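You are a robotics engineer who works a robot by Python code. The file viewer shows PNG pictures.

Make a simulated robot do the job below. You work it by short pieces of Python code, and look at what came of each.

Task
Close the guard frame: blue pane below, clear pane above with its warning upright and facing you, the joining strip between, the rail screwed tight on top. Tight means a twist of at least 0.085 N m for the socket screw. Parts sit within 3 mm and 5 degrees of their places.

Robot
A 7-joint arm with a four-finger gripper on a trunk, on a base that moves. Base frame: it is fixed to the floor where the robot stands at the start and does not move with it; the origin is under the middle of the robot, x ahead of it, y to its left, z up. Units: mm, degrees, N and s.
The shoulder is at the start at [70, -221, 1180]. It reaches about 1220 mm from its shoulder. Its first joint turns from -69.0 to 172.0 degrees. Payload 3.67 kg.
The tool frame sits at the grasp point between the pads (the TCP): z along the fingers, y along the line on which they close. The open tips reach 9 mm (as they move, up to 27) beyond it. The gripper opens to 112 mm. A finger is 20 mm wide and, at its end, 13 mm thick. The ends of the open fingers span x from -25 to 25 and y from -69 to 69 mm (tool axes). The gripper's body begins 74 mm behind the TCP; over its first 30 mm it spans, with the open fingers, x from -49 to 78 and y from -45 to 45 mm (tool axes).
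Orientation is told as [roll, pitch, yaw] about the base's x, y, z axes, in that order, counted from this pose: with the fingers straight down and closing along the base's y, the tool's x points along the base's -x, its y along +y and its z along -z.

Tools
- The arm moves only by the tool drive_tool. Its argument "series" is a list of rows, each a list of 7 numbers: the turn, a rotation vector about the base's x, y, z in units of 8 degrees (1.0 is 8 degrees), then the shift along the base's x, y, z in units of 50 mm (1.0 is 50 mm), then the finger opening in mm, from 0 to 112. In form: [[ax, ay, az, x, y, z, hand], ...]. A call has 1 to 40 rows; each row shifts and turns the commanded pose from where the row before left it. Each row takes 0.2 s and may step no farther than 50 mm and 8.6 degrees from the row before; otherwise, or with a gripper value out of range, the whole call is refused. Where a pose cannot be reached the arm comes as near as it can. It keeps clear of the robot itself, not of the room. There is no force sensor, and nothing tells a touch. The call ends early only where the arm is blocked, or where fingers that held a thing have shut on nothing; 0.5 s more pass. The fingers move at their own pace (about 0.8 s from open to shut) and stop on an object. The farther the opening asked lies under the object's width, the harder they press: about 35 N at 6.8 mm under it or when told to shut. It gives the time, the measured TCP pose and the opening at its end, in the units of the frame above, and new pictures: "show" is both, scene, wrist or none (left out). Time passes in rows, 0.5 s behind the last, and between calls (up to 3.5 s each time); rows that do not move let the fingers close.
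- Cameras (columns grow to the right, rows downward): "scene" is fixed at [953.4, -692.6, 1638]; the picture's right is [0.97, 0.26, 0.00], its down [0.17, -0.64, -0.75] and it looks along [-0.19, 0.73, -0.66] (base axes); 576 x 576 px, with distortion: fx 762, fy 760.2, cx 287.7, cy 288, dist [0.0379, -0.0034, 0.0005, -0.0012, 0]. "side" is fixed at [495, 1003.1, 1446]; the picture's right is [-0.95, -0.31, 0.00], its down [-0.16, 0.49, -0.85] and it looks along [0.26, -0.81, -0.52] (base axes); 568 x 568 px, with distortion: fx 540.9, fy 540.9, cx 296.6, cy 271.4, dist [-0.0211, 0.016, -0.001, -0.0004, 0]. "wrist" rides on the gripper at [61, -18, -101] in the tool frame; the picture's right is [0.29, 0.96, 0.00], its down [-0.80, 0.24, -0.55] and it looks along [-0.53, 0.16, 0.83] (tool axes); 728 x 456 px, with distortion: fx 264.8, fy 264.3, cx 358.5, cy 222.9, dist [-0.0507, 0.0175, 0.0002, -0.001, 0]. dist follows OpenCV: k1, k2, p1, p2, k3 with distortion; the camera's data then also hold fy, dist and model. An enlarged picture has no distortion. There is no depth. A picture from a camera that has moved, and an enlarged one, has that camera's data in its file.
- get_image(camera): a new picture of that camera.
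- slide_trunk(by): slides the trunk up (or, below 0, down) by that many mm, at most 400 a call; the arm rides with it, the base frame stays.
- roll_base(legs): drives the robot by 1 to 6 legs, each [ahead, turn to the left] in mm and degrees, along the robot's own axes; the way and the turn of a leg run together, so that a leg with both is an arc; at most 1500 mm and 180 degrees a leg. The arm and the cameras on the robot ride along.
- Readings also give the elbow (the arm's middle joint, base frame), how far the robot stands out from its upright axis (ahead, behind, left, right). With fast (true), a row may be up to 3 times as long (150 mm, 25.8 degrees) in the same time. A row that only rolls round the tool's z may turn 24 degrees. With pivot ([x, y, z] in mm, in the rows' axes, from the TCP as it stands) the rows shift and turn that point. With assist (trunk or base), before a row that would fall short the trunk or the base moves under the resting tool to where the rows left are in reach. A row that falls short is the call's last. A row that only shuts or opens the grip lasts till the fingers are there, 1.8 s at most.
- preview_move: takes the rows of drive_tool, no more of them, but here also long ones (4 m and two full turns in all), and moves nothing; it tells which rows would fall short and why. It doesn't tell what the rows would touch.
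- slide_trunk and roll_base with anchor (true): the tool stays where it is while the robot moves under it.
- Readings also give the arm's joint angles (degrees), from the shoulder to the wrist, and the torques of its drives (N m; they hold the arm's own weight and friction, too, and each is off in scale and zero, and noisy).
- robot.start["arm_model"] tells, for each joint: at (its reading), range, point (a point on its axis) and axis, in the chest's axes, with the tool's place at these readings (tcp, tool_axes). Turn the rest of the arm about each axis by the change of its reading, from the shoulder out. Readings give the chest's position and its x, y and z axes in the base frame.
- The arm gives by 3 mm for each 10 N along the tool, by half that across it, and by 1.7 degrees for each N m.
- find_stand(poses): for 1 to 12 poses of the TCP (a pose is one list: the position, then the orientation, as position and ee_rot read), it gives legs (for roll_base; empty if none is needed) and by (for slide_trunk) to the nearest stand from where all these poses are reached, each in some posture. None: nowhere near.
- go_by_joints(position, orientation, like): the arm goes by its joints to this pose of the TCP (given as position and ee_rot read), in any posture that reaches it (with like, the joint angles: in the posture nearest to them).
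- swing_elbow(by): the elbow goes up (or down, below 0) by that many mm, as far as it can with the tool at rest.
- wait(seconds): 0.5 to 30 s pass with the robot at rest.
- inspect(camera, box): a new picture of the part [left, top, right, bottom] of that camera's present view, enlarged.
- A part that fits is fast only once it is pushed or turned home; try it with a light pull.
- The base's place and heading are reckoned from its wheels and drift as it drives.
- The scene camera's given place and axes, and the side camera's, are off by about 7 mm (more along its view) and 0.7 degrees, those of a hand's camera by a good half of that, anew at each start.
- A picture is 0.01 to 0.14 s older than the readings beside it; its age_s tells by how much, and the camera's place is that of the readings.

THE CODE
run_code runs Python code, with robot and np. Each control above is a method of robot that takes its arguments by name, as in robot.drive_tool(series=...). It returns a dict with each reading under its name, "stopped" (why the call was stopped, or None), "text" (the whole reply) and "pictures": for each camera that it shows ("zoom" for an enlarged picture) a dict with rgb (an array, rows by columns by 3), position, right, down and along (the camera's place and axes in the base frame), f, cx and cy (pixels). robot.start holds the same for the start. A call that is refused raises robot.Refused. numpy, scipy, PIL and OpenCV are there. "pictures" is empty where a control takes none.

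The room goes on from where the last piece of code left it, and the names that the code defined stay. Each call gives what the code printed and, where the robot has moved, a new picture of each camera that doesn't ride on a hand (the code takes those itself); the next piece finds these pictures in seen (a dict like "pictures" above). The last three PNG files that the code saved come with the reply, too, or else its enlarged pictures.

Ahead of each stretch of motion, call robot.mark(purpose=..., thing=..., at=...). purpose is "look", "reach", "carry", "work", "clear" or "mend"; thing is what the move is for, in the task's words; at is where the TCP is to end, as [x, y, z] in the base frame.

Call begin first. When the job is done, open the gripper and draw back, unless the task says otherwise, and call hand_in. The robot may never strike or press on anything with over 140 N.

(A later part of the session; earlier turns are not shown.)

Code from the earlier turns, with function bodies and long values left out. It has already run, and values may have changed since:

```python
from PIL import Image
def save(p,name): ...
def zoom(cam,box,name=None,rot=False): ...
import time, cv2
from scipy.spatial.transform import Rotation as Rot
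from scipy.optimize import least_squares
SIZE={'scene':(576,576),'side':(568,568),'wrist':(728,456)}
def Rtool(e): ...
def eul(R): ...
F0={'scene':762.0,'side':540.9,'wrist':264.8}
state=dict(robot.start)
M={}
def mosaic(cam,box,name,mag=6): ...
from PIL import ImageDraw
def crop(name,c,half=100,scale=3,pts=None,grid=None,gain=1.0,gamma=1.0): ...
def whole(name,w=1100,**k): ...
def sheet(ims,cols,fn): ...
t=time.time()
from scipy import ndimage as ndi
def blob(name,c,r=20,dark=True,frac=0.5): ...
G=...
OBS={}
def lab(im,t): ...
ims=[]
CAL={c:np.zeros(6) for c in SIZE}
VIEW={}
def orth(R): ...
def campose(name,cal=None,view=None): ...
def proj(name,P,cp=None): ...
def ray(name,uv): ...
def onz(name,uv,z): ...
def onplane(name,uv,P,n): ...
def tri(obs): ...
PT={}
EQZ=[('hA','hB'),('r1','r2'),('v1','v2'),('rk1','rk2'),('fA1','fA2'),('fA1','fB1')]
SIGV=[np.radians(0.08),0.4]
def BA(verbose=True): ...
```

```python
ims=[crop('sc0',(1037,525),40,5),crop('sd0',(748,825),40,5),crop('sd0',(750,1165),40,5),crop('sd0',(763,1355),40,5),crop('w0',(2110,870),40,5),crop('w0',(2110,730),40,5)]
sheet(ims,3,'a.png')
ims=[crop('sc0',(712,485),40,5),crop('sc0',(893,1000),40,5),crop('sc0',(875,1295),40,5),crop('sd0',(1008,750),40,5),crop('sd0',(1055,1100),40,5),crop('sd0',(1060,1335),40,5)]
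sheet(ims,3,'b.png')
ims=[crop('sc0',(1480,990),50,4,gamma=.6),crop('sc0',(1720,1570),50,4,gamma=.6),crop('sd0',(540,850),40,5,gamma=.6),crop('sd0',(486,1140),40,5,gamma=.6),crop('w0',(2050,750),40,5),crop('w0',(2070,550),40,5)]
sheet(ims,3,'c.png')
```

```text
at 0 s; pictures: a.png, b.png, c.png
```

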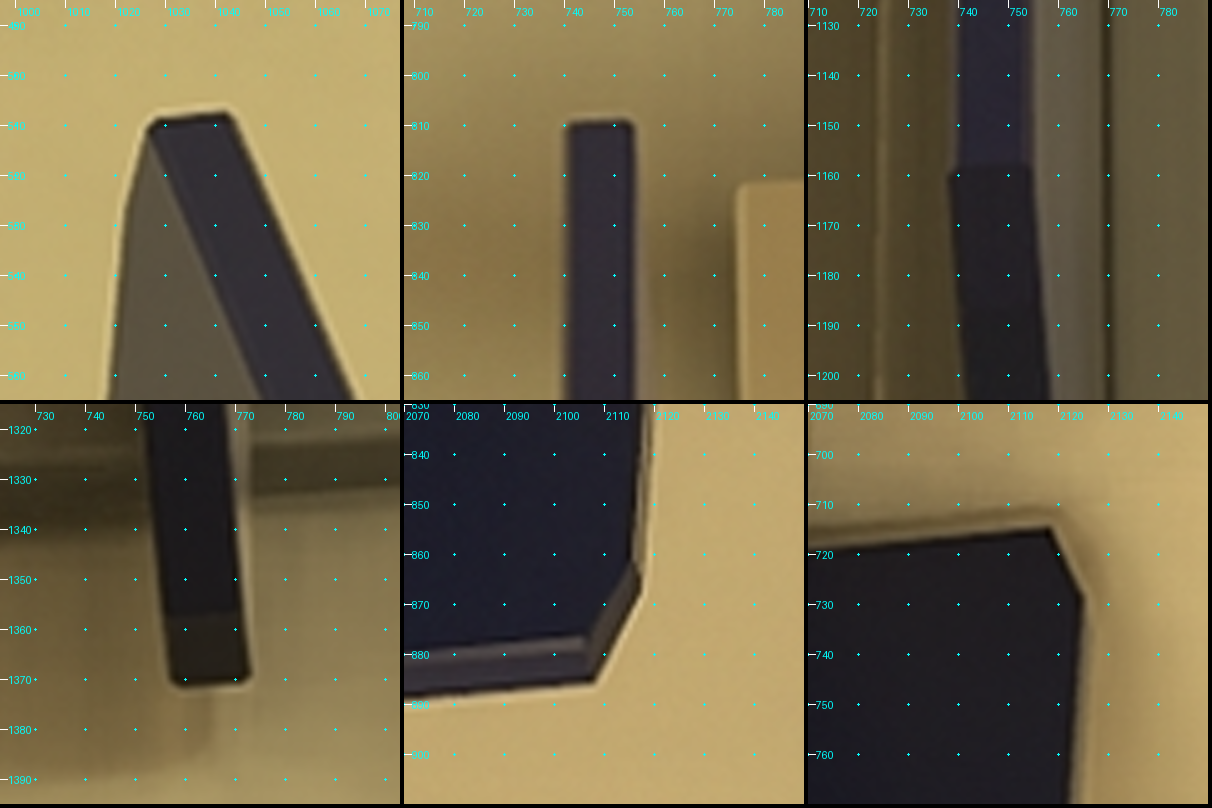

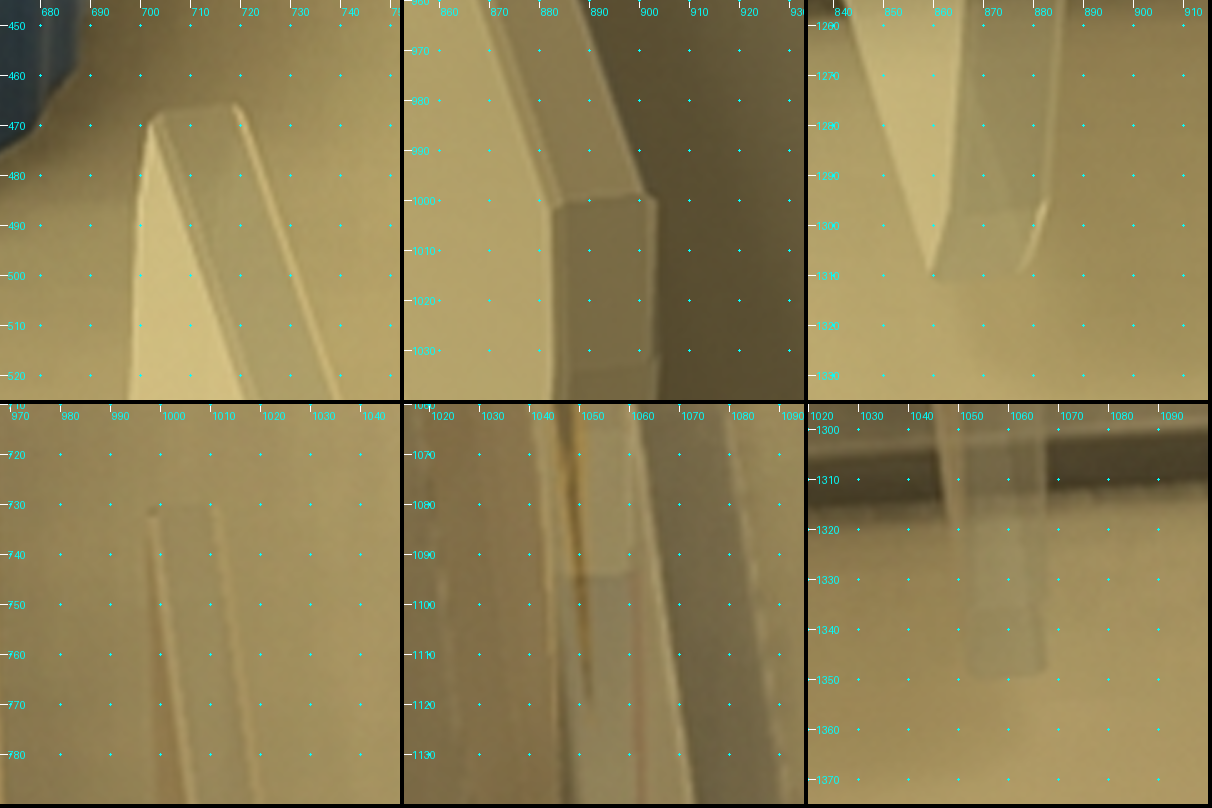

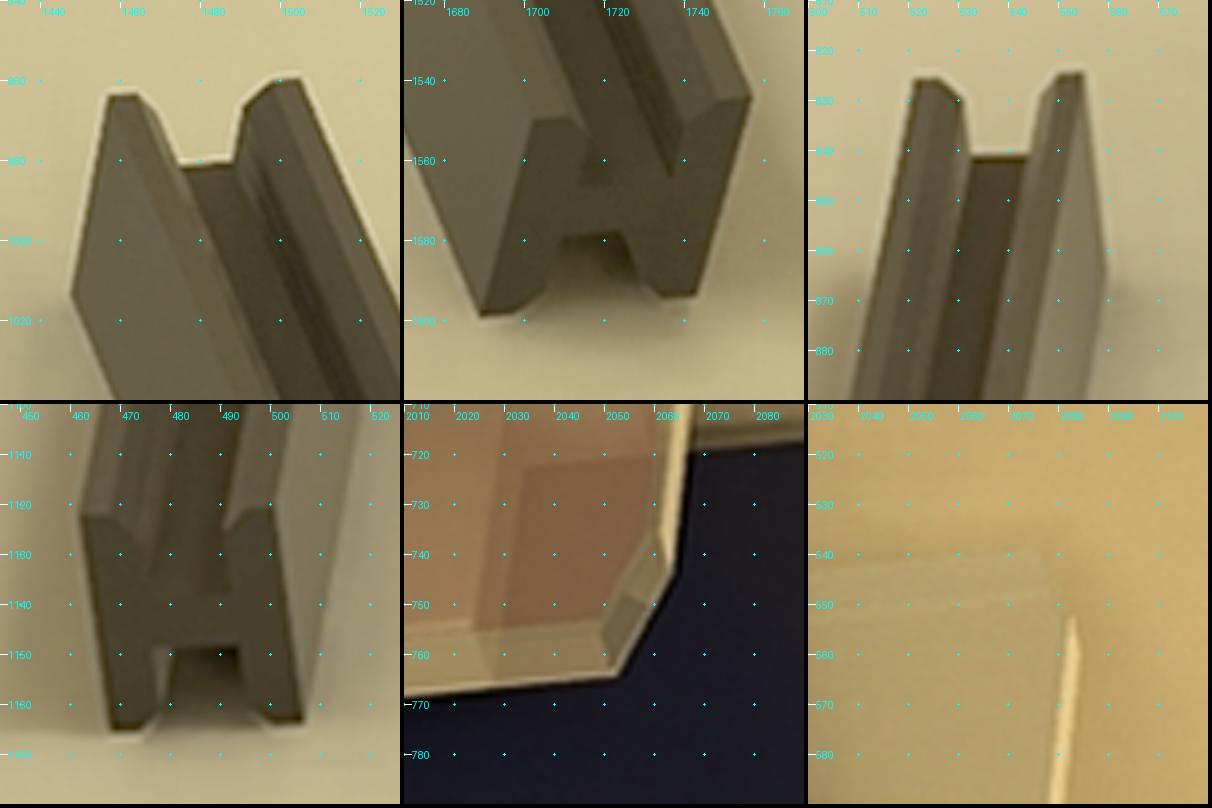

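```python
FE={
'bl_tL_f':{'sc0':(1026.5,509),'sd0':(754.8,1157.5),'w0':(2106,877)},
'bl_tL_b':{'sc0':(1043.5,507.3),'sd0':(737.8,1158.5),'w0':(2108,886)},
'bl_bL_f':{'sd0':(773.2,1370.8),'w0':(2118.5,714.7)},
'bl_cL_f':{'sd0':(771.6,1356),'w0':(2125.2,729)},
'cl_tL_f':{'sc0':(702.3,467.5),'sd0':(1061.5,1093.5),'w0':(2049,753)},
'cl_tL_b':{'sc0':(719.5,465.3),'sd0':(1044,1094.2),'w0':(2052.5,764.5)},
'cl_tR_f':{'sc0':(883,1000.7),'sd0':(1011.5,730)},
'cl_tR_b':{'sc0':(903,998.3),'sd0':(997.8,730.6)},
'cl_bL_f':{'sd0':(1068,1349.5),'w0':(2076.5,538.5)},
'st_tL_f':{'sc0':(1457,963.8),'sd0':(500.8,1120.6)},
'st_tL_b':{'sc0':(1505,959.2),'sd0':(462,1122.2)},
'st_tR_f':{'sc0':(1702,1549.5),'sd0':(555,824.5)},
'st_tR_b':{'sc0':(1757,1543.5),'sd0':(521,825.7)},
'st_bL_f':{'sc0':(1447.7,1013.5),'sd0':(506.7,1163.8)},
'st_bR_f':{'sc0':(1689,1599.5),'sd0':(559.6,864)},
'st_wL_f':{'sc0':(1474.5,981.8),'sd0':(491.5,1137.7)},
}
def frame_axes():
    v=PT['hA']-PT['hB']; v[2]=0; v/=np.linalg.norm(v); u=np.array([v[1],-v[0],0]); return (PT['hA']+PT['hB'])/2,u,v
def loc(P):
    O,u,v=frame_axes(); return np.array([(P-O)@u,(P-O)@v,P[2]])
Q={}
def feats(keys=None):
    for k,o in FE.items():
        Q[k],e=tri(o)
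        if keys is None or any(k.startswith(s) for s in keys): print(k,Q[k].round(1),e,loc(Q[k]).round(1))
feats()
O,u,v=frame_axes(); print(O,np.degrees(np.arctan2(u[1],u[0])))
for uv in [(740,809.2),(754,808.7)]:
    P=onz('sd0',uv,Q['bl_tL_f'][2]); print(P.round(1),loc(P).round(1))
ims=[crop('sc0',(1630,1922),170,3),crop('sc0',(1200,910),170,3)]
sheet(ims[:1],1,'a.png');sheet(ims[1:],1,'b.png')
sheet([crop('sc0',(1140,1620),130,4)],1,'c.png')
```

```text
bl_tL_f [851.4 299.3 883.1] [0.06, 0.13, 0.14] [ 57.7 434.1 883.1]
bl_tL_b [855.9 301.2 883.1] [0.15, 0.22, 0.13] [ 62.5 434.  883.1]
bl_bL_f [851.6 299.4 803.4] [0.24, 0.24] [ 57.9 434.2 803.4]
bl_cL_f [850.2 302.2 811.7] [0.19, 0.19] [ 57.8 437.3 811.7]
cl_tL_f [769.  265.  904.9] [1.56, 3.69, 3.62] [-31.5 436.6 904.9]
cl_tL_b [773.5 267.1 905.1] [1.53, 3.6, 3.61] [-26.6 436.7 905.1]
cl_tR_f [854.2  73.4 908.7] [0.0, 0.0] [-32.4 226.9 908.7]
cl_tR_b [858.6  75.3 908.7] [0.0, 0.0] [-27.6 226.9 908.7]
cl_bL_f [769.1 262.7 803.6] [0.23, 0.23] [-32.4 434.5 803.6]
st_tL_f [983.5 221.7 816.1] [0.02, 0.02] [146.3 309.2 816.1]
st_tL_b [995.4 226.5 816.2] [0.05, 0.05] [159.1 308.7 816.2]
st_tR_f [1057.4   37.7  816. ] [0.06, 0.06] [138.3 111.1 816. ]
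st_tR_b [1069.4   42.6  816.1] [0.01, 0.01] [151.3 110.6 816.1]
st_bL_f [983.5 221.5 798.3] [0.05, 0.05] [146.3 309.  798.3]
st_bR_f [1057.5   37.6  798.3] [0.08, 0.08] [138.3 110.9 798.3]
st_wL_f [988.  222.9 809.3] [0.81, 0.81] [151.  308.4 809.3]
[ 976.80071274 -120.33174705 1028.55948871] 24.20481730823626
[941.  111.8 883.1] [ 62.5 226.4 883.1]
[936.6 110.  883.1] [ 57.7 226.6 883.1]
at 0 s; pictures: a.png, b.png, c.png
```

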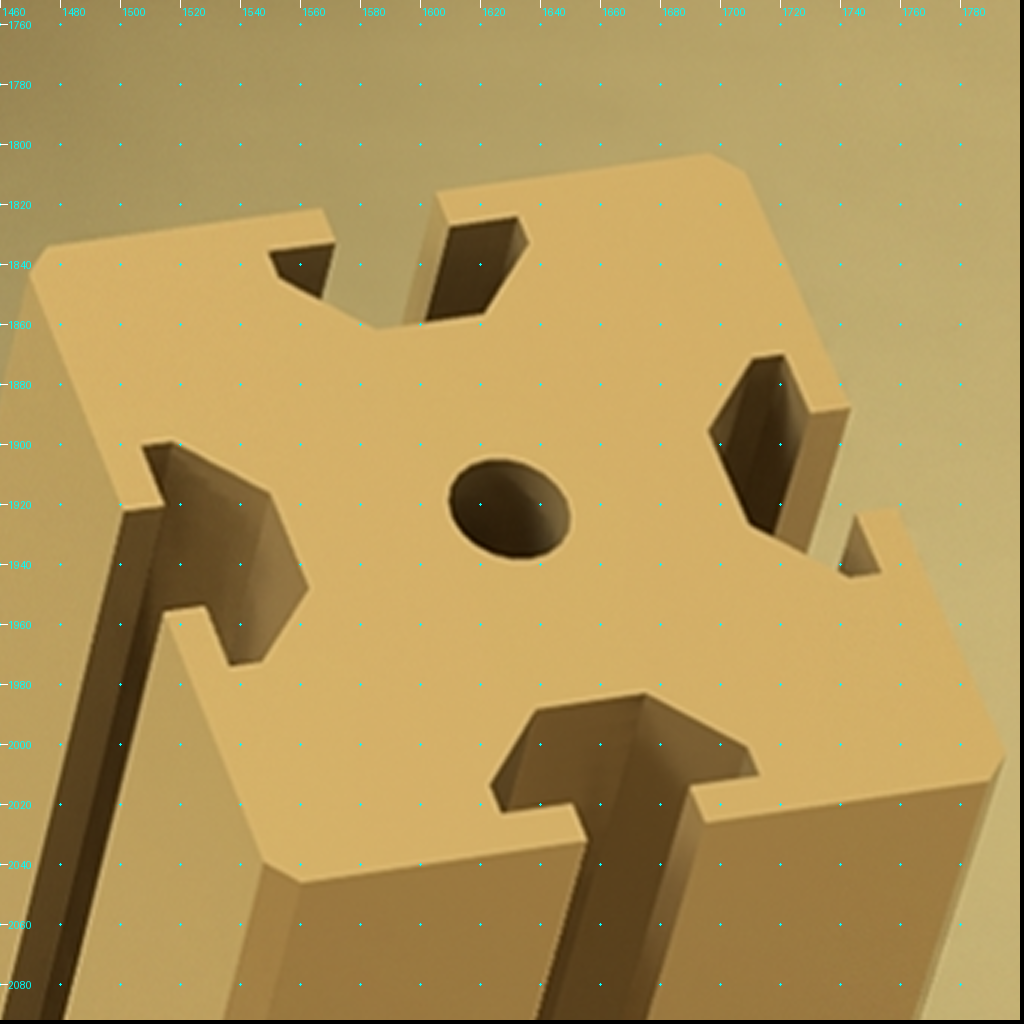

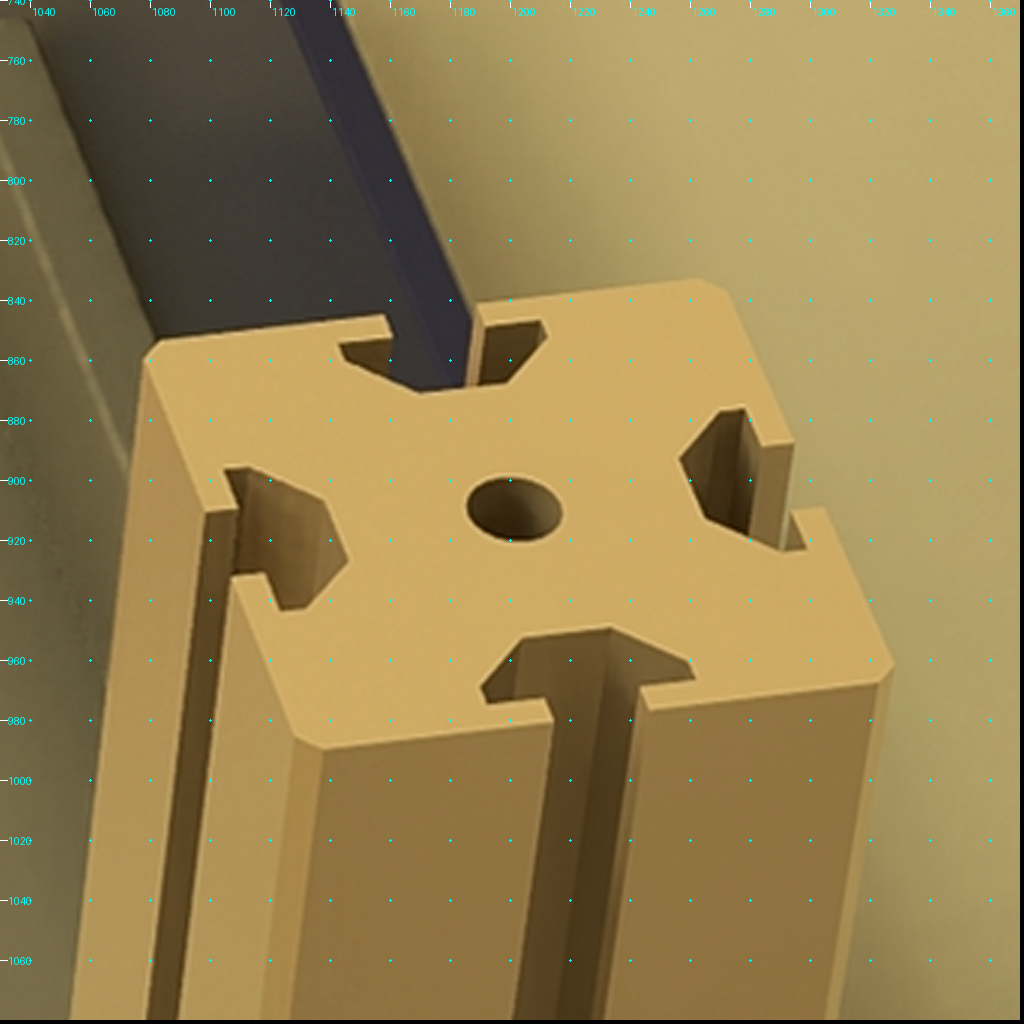

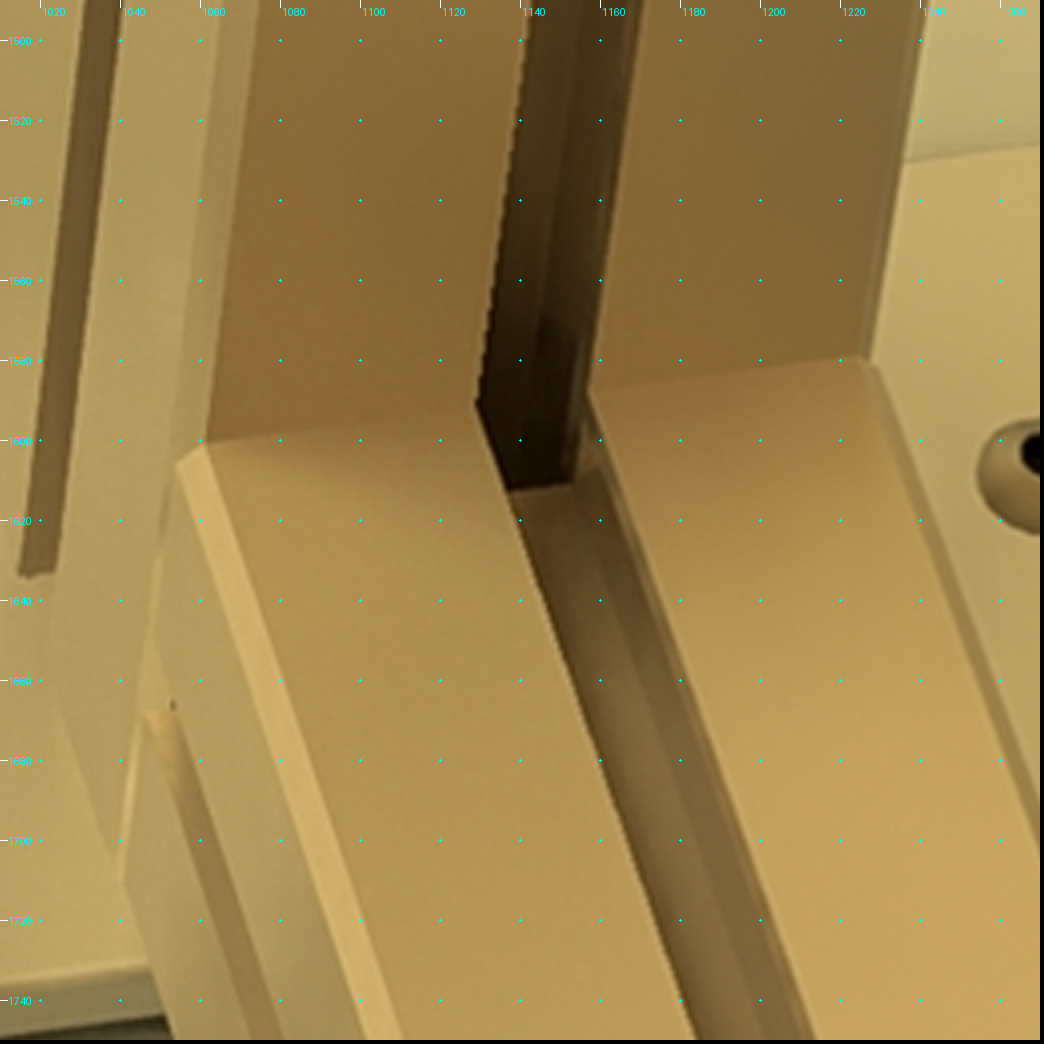

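```python
zt=PT['hA'][2]
for uv in [(1567.5,1821.5),(1605,1816),(1571.5,1833),(1609.5,1827.5),(1585,1861.5),(1621.5,1856.5),(1476,1834),(1696.5,1803),(1609.5,1919),(1650.5,1924),(1214.5,980),(1246,977),(1204,952.5),(1233.5,949)]:
    print(uv,loc(onz('sc0',uv,zt)).round(2))
for uv in [(1129,1590.5),(1157,1587),(1137,1613),(1152,1611)]:
    print(uv,loc(onplane('sc0',uv,O+v*100.2,v)).round(2))
del FE['cl_tL_f']['sd0'],FE['cl_tL_b']['sd0']
feats(['cl'])
sheet([crop('sc0',(463,1840),45,6,gamma=.55),crop('sc0',(494,1993),45,6,gamma=.55),crop('sd0',(1298,748),27,10,gamma=.55),crop('sd0',(1284,702),27,10,gamma=.55)],2,'a.png')
sheet([crop('sc0',(520,2450),110,3,gamma=.55),crop('sd0',(1240,580),82,4,gamma=.55),crop('w0',(390,450),82,4,gamma=.55),crop('w0',(560,400),82,4,gamma=.55)],2,'b.png')
sheet([crop('sc0',(1180,130),90,3),crop('sc0',(1380,610),90,3),crop('sd0',(370,1460),90,3),crop('sd0',(170,2230),108,2.5)],2,'c.png')
```

```text
(1567.5, 1821.5) [  -3.12 -100.2  1028.56]
(1605, 1816) [   3.2  -100.17 1028.56]
(1571.5, 1833) [  -3.25 -102.46 1028.56]
(1609.5, 1827.5) [   3.14 -102.44 1028.56]
(1585, 1861.5) [  -3.   -108.09 1028.56]
(1621.5, 1856.5) [   3.08 -108.13 1028.56]
(1476, 1834) [ -18.43 -100.11 1028.56]
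(1696.5, 1803) [  18.65 -100.17 1028.56]
(1609.5, 1919) [  -2.95 -119.2  1028.56]
(1650.5, 1924) [   3.1  -121.16 1028.56]
(1214.5, 980) [  -3.14  100.28 1028.56]
(1246, 977) [   3.1   100.07 1028.56]
(1204, 952.5) [  -2.94  108.17 1028.56]
(1233.5, 949) [   3.    108.17 1028.56]
(1129, 1590.5) [ -3.02 100.2  843.44]
(1157, 1587) [  3.36 100.2  843.34]
(1137, 1613) [ -0.42 100.2  835.09]
(1152, 1611) [  3.02 100.2  835.08]
cl_tL_f [769.1 262.3 908.7] [0.14, 0.14] [-32.6 434.2 908.7]
cl_tL_b [773.4 264.3 908.8] [0.0, 0.0] [-27.8 434.3 908.8]
cl_tR_f [854.2  73.4 908.7] [0.0, 0.0] [-32.4 226.9 908.7]
cl_tR_b [858.6  75.3 908.7] [0.0, 0.0] [-27.6 226.9 908.7]
cl_bL_f [769.1 262.7 803.6] [0.23, 0.23] [-32.4 434.5 803.6]
at 0 s; pictures: a.png, b.png, c.png
```

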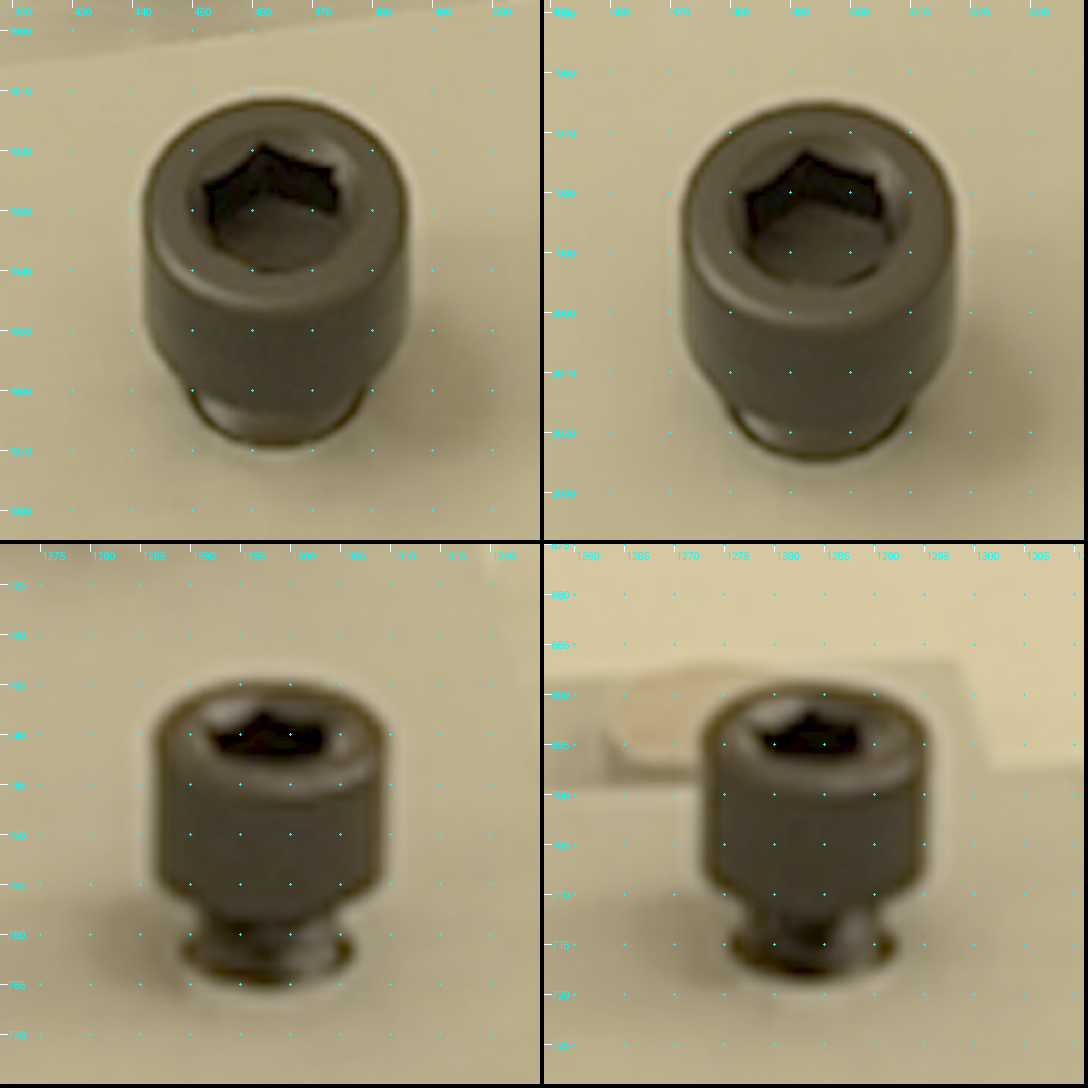

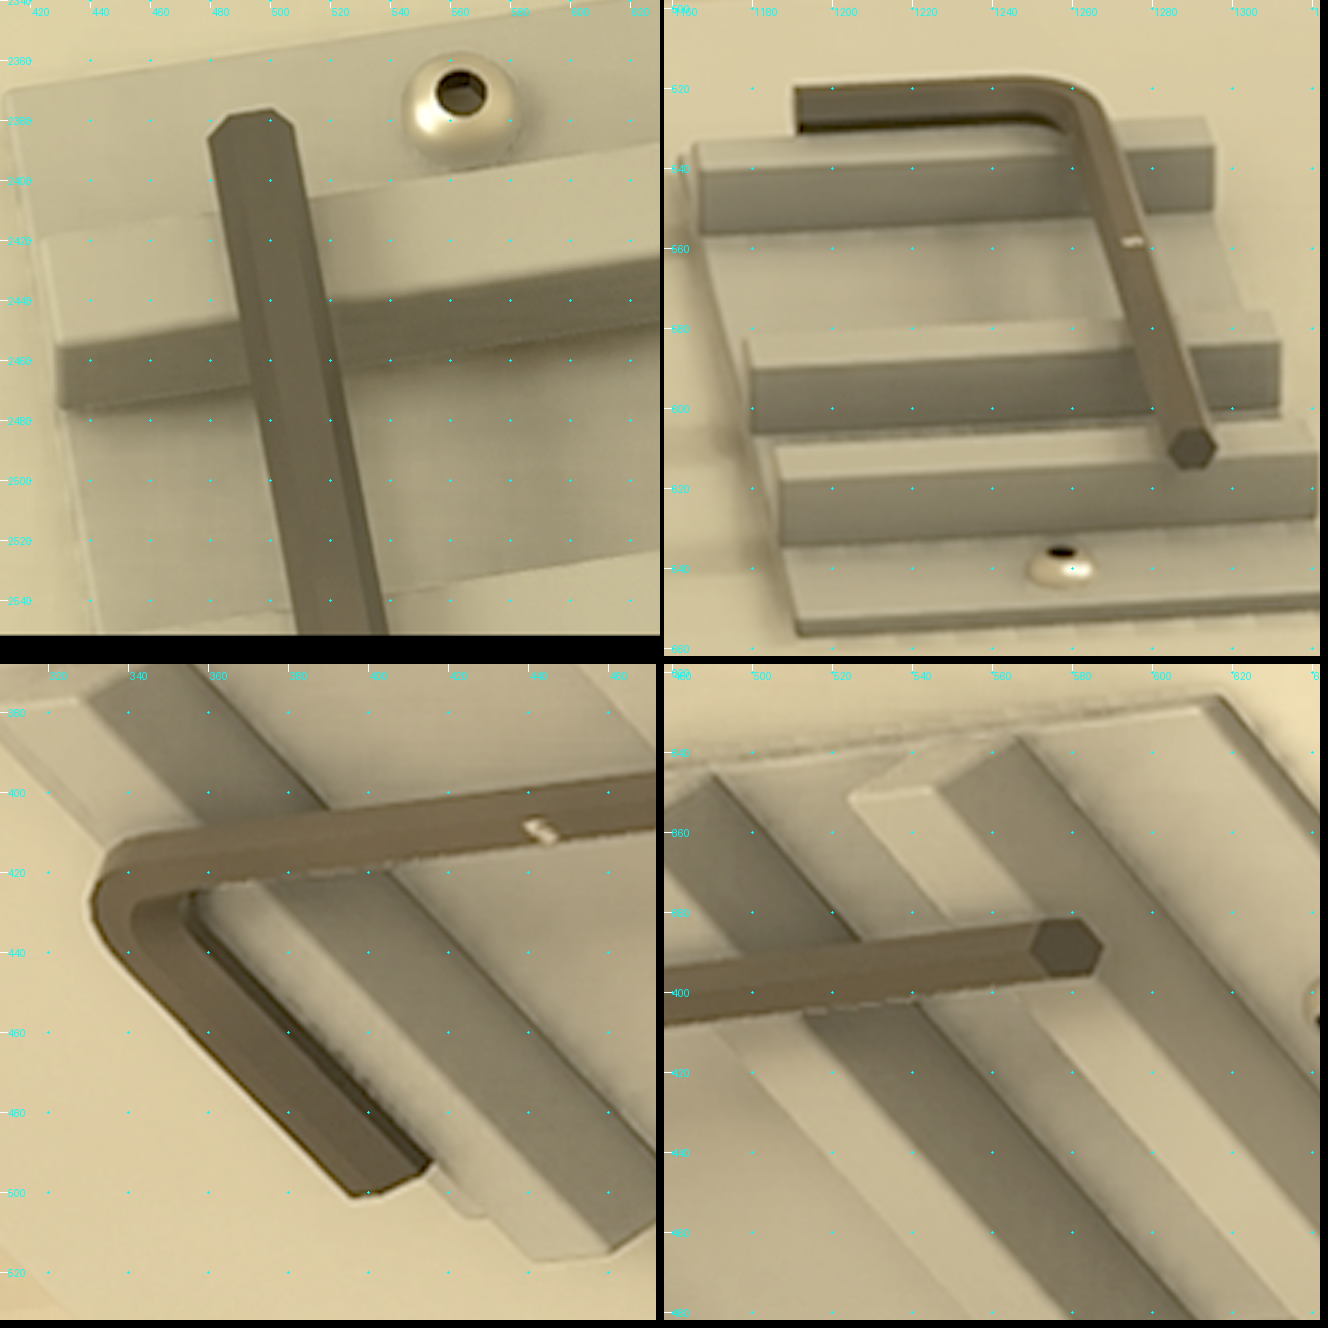

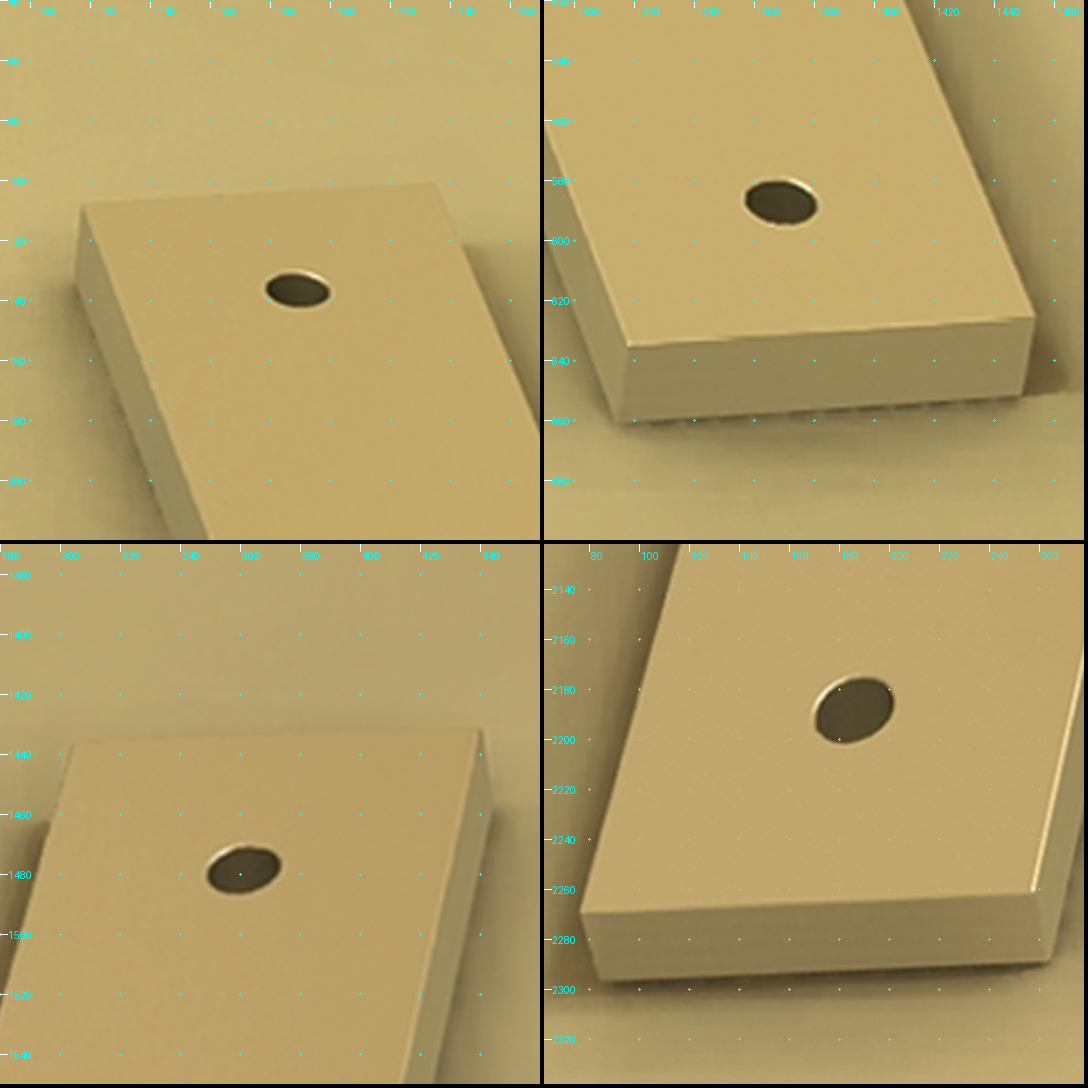

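```python
FE.update({
'sA_top':{'sc0':(464,1828.7),'sd0':(1298,740.3)},
'sB_top':{'sc0':(494.7,1983),'sd0':(1284.1,694.2)},
'sA_base':{'sc0':(464,1858),'sd0':(1297.6,761.7)},
'sB_base':{'sc0':(494.6,2013.2),'sd0':(1283.9,714.9)},
'key_long':{'sc0':(494,2385),'sd0':(1290,610),'w0':(578.5,389)},
'key_short':{'sd0':(1191,525.5),'w0':(405.5,493.5)},
'key_mark':{'sd0':(1275,558),'w0':(443,409.5)},
'rest_bar1':{'sc0':(423,2419),'sd0':(1321.5,611),'w0':(545,349.5)},
'rail_a':{'sc0':(1117,108),'sd0':(258,2261)},
'rail_b':{'sc0':(1235,100.3),'sd0':(76,2269.5)},
'rail_c':{'sc0':(1318,635),'sd0':(440.5,1431.5)},
'rail_d':{'sc0':(1453.5,625),'sd0':(304,1436.5)},
'rail_c0':{'sc0':(1314.5,661),'sd0':(444.5,1458)},
})
feats(['sA','sB','key','rest','rail'])
def mmpp(name,P):
    R,p=campose(name); return ((P-p)@R)[2]/M[name]['f']
print('head d',44.5*mmpp('sc0',Q['sA_top']),'sd',mmpp('sd0',Q['sA_top']), 'rail hole',24.3*mmpp('sc0',PT['r1']))
zk=Q['key_long'][2]
for n,uv in [('w0',(380,413)),('w0',(370,458)),('w0',(405.5,493.5)),('sd0',(1191,525.5)),('sd0',(1240,523.3))]: print(loc(onz(n,uv,zk)).round(1))
zb=Q['rest_bar1'][2]
for uv in [(1187,617.5),(1186,610),(1179.5,590),(1312,583.5),(1309.5,576),(1167,540.5),(1295.5,534.5),(1293,527.5)]: print('bar',loc(onz('sd0',uv,zb)).round(1))
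sheet([crop('sc0',(490,1960),250,1.6,gamma=.7),crop('sd0',(1290,760),100,4,gamma=.7)],2,'a.png')
mosaic('side',[440,60,568,220],'sdg0'); whole('sdg0',gamma=.6).save('b.png')
mosaic('scene',[64,0,180,110],'scg0'); whole('scg0',gamma=.6).save('c.png')
```

```text
sA_top [ 802.4 -110.9  817.9] [0.01, 0.01] [-155.2   80.1  817.9]
sB_top [ 818.8 -147.4  818. ] [0.02, 0.02] [-155.2   40.1  818. ]
sA_base [ 802.5 -111.3  807.9] [0.04, 0.04] [-155.3   79.7  807.9]
sB_base [ 818.9 -148.   808. ] [0.01, 0.01] [-155.3   39.4  808. ]
key_long [ 841.2 -233.8  812.6] [0.04, 0.06, 0.07] [-170.3  -47.9  812.6]
key_short [ 908.9 -305.2  811.9] [0.33, 0.33] [-137.7 -140.8  811.9]
key_mark [ 860.6 -276.9  815.4] [0.06, 0.06] [-170.2  -95.2  815.4]
rest_bar1 [ 829.2 -242.9  809.8] [0.18, 0.11, 0.12] [-184.8  -51.3  809.8]
rail_a [832.9 622.2 807.8] [0.0, 0.0] [173.2 736.3 807.8]
rail_b [870.2 636.4 807.9] [0.05, 0.05] [213.1 733.9 807.9]
rail_c [931.3 359.9 807.8] [0.04, 0.04] [155.4 456.7 807.8]
rail_d [968.5 374.2 807.9] [0.03, 0.03] [195.2 454.4 807.9]
rail_c0 [931.3 360.2 797.9] [0.17, 0.17] [155.6 456.9 797.9]
head d 9.672000576393087 sd 0.40181747866035294 rail hole 7.069976514459999
[-170.5 -121.3  812.6]
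[-153.9 -139.5  812.6]
[-138.3 -139.2  812.6]
[-137.5 -140.1  812.6]
[-160.2 -139.9  812.6]
bar [-125.4  -51.5  809.8]
bar [-125.8  -58.9  809.8]
bar [-125.3  -79.2  809.8]
bar [-184.6  -79.   809.8]
bar [-184.7  -86.7  809.8]
bar [-125.4 -131.2  809.8]
bar [-184.7 -130.9  809.8]
bar [-184.7 -138.6  809.8]
at 0 s; pictures: a.png, b.png, c.png
```

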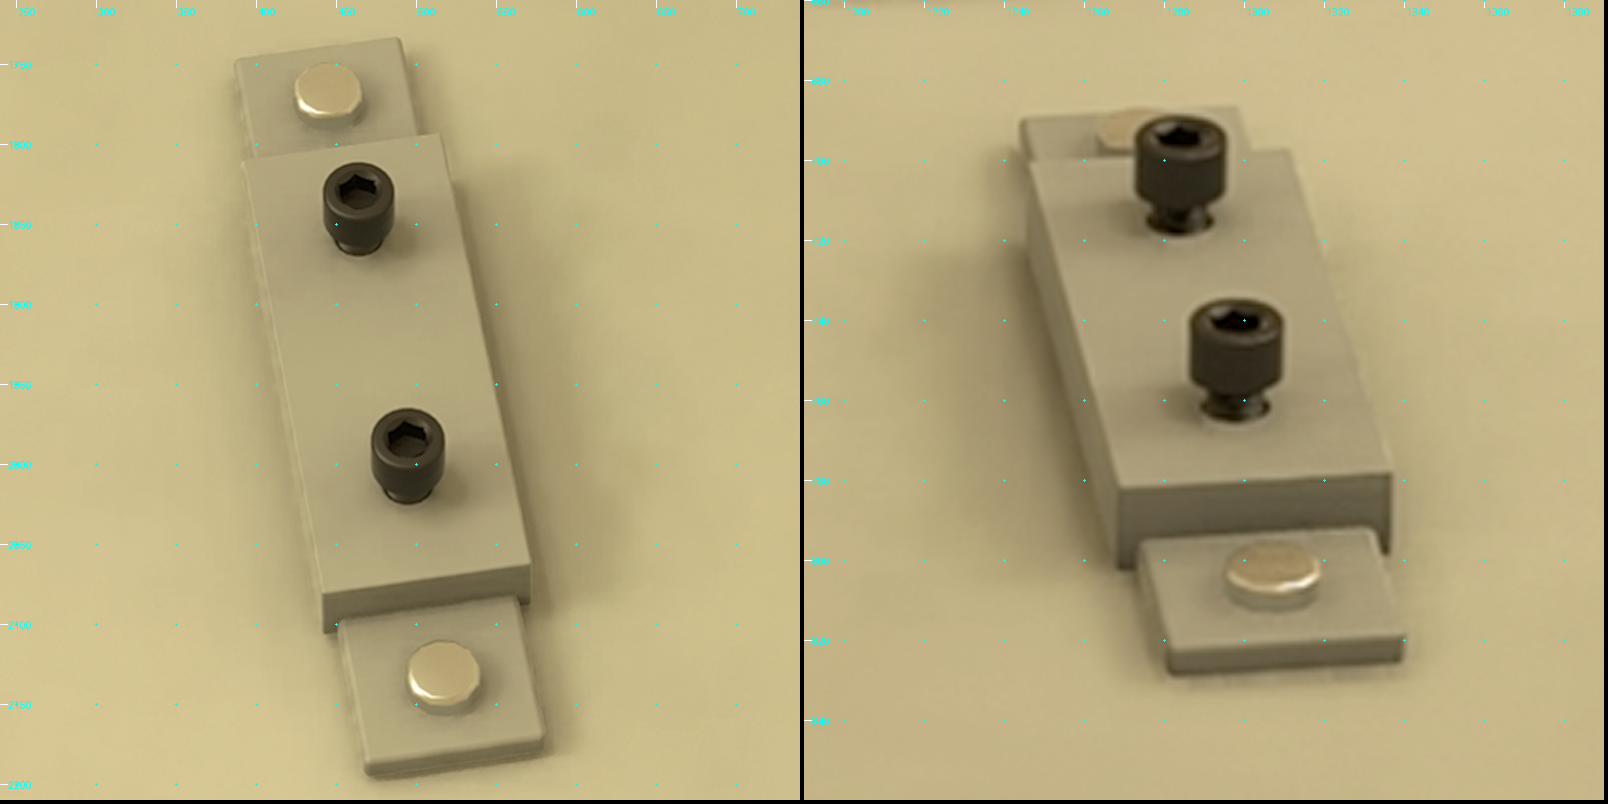

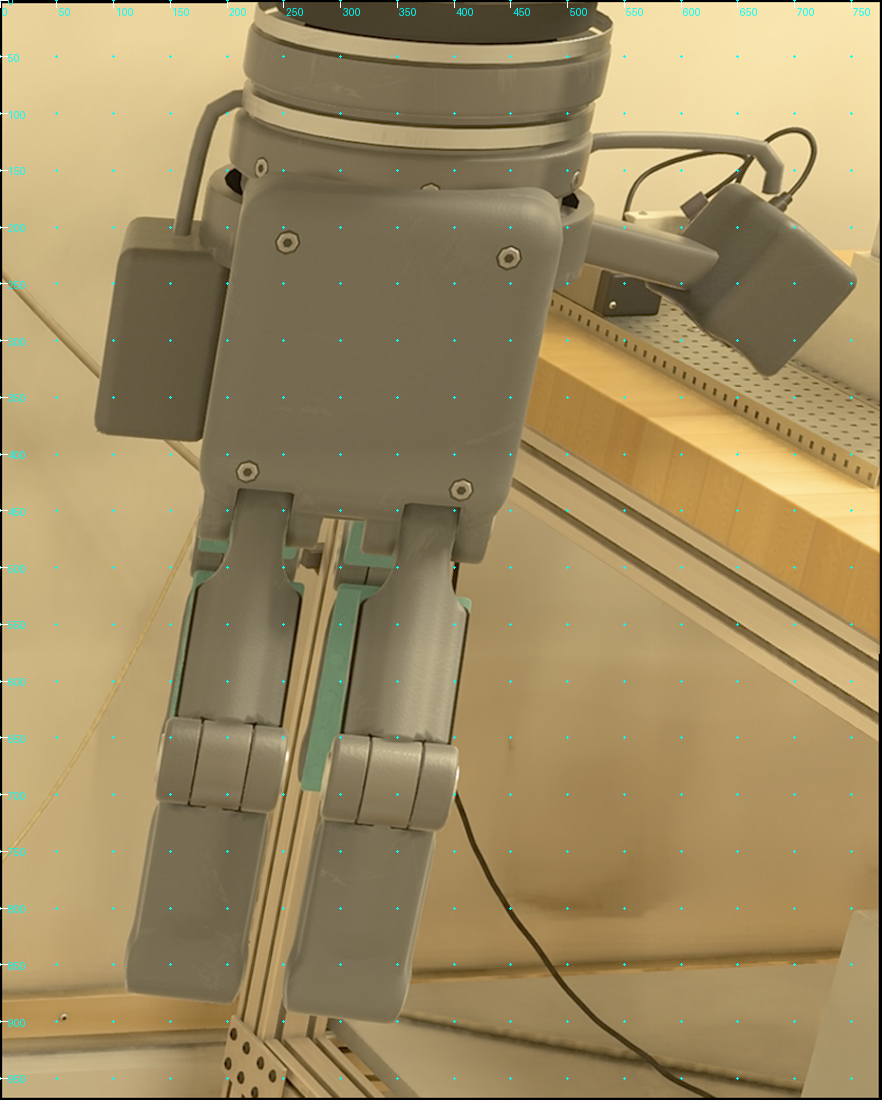

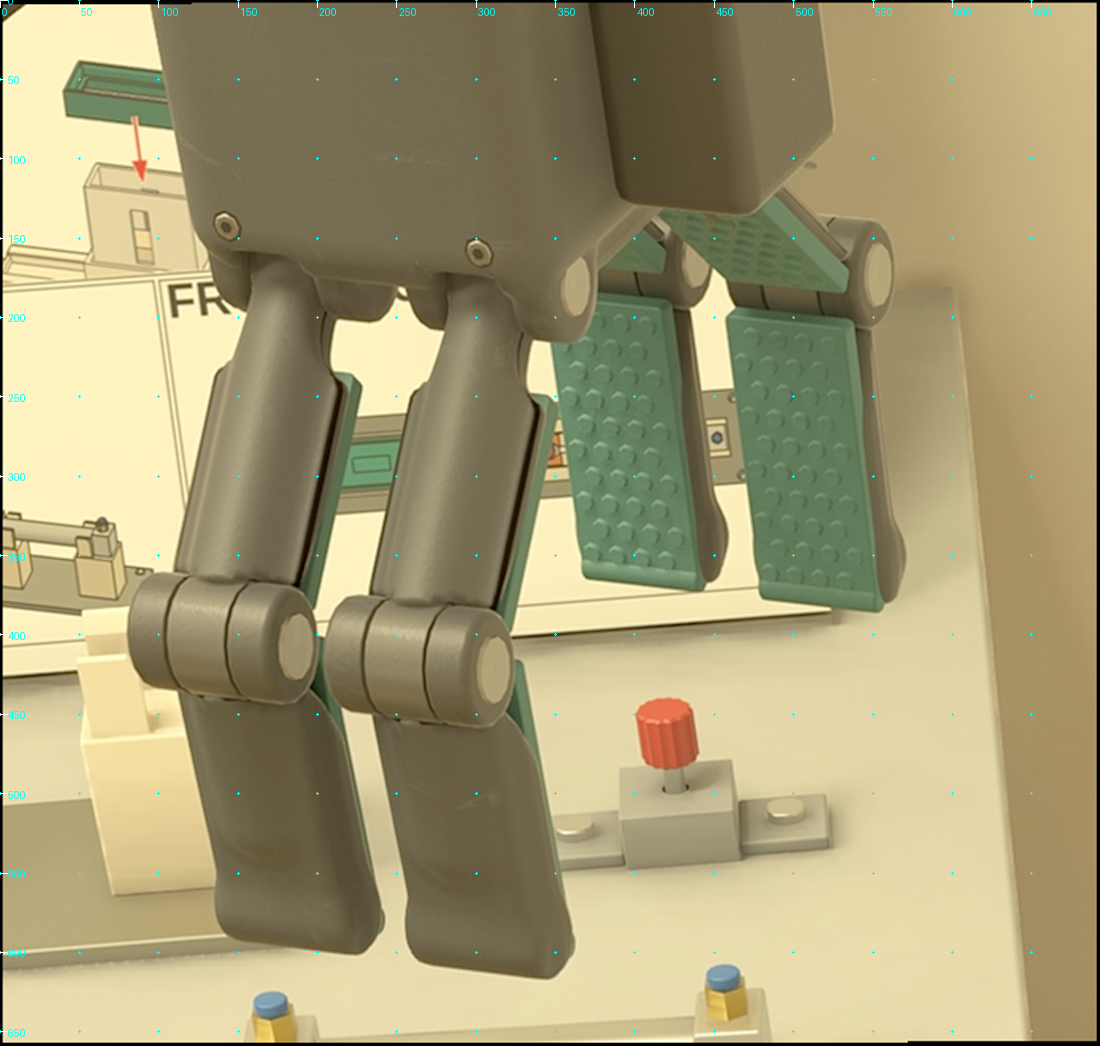

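```python
def W(l):
    O,u,v=frame_axes(); P=O+u*l[0]+v*l[1]; P[2]=l[2]; return P
poses=[list(W((60,330,890)))+[0,0,-65.8],list(W((0,0,1150)))+[0,0,-65.8],list(W((0,0,920)))+[0,0,-65.8],list(W((149,210,828)))+[0,0,-68],list(W((184,595,826)))+[0,0,-69],list(W((184,595,1000)))+[0,0,-69],list(W((-155,60,836)))+[0,0,-65.8],list(W((0,-135,1070)))+[0,0,-65.8],list(W((-170,-108,830)))+[0,0,-65.8]]
r=robot.find_stand(poses=[[float(x) for x in p] for p in poses]); print(r['text'])
def rawray(p,uv):
    K=np.array([[p['f'],0,p['cx']],[0,p.get('fy',p['f']),p['cy']],[0,0,1]])
    x=cv2.undistortPoints(np.array([[uv]],float),K,np.array(p.get('dist',np.zeros(5))))[0,0]
    return np.array(p['position']),np.array(p['along'])+x[0]*np.array(p['right'])+x[1]*np.array(p['down'])
def rawz(p,uv,z):
    a,d=rawray(p,uv); return a+d*(z-a[2])/d[2]
S=robot.start['pictures']
for uv in [(193,141),(248,570),(434,118)]: print('table',loc(rawz(S['scene'],uv,798)).round())
for uv in [(602,121),(8,202)]: print('table',loc(rawz(S['wrist'],uv,798)).round())
print('leg other bench',loc(rawz(S['scene'],(192,365),0)).round(),loc(rawz(S['wrist'],(482,57),0)).round(),'leg',loc(rawz(S['wrist'],(448,92),0)).round())
AM=robot.start['arm_model']
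def fk(q,allp=False):
    R=np.eye(3);t=np.zeros(3);pts=[];axs=[]
    for i in range(7):
        a=np.array(AM['axis'][i]);a=a/np.linalg.norm(a);p=np.array(AM['point'][i])
        pts.append(R@p+t);axs.append(R@a)
        Ri=Rot.from_rotvec(a*np.radians(q[i]-AM['at'][i])).as_matrix()
        t=t+R@(p-Ri@p);R=R@Ri
    P=R@np.array(AM['tcp'])+t; Rt=R@np.array(AM['tool_axes']).T
    return (P,Rt,np.array(pts),np.array(axs)) if allp else (P,Rt)
pp=np.array(AM['point']); print(np.linalg.norm(pp[3]-pp[1]),np.linalg.norm(pp[5]-pp[3]))
zoom('wrist',[200,0,560,225],'a')
```

```text
legs: [[0.0, 45.0], [318.2, 0.0], [0.0, -45.0]]
by: 0.0
table [-224.  932.  798.]
table [-228.  -56.  798.]
table [314. 945. 798.]
table [-237.  930.  798.]
table [-226. -193.  798.]
leg other bench [-285. 1034.    0.] [-300. 1034.    0.] leg [-183.  901.    0.]
521.3227982737758 481.3838489189266
at 0 s; pictures: scene, side, a.png
```

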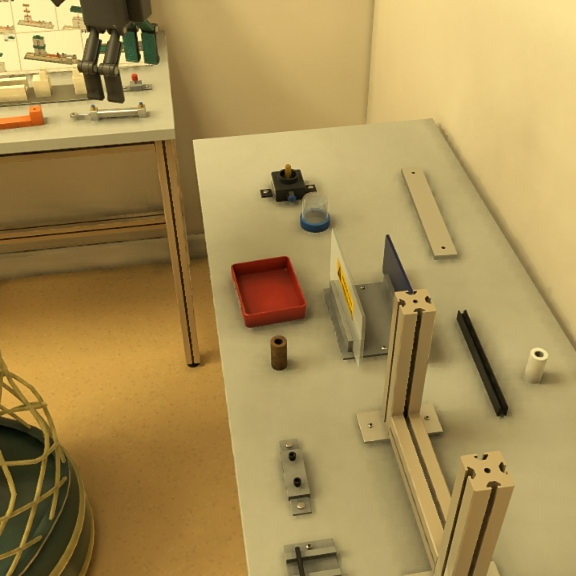

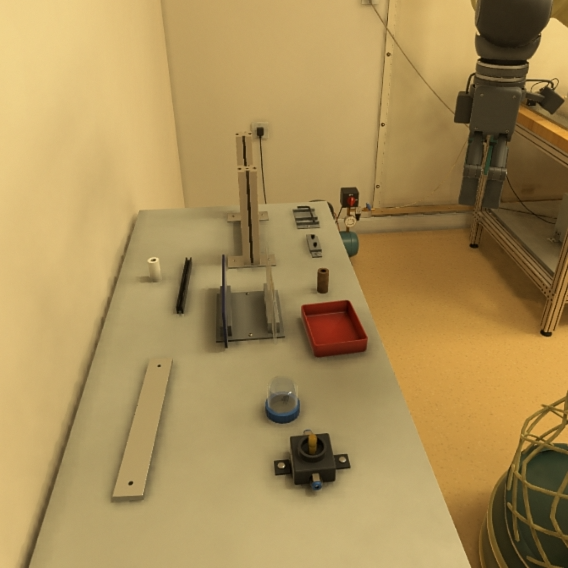

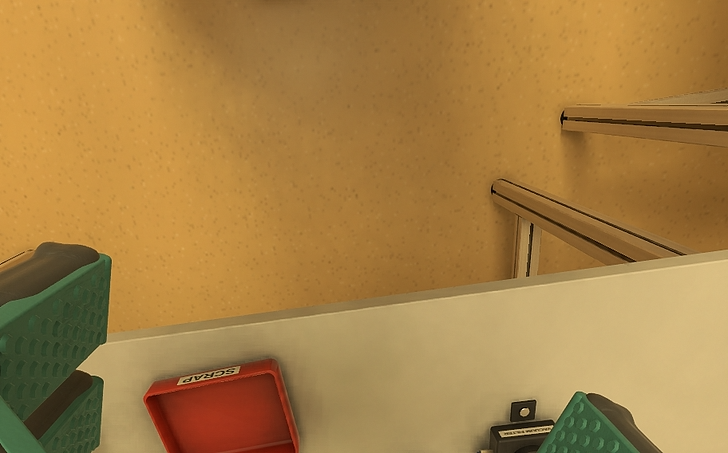

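```python
mosaic('wrist',[150,100,590,350],'wg0',mag=4); whole('wg0',1500,gamma=.7).save('a.png')
sheet([crop('scg0',(460,340),(130,70),5,gamma=.7)],1,'b.png')
```

```text
at 0 s; pictures: a.png, b.png
```

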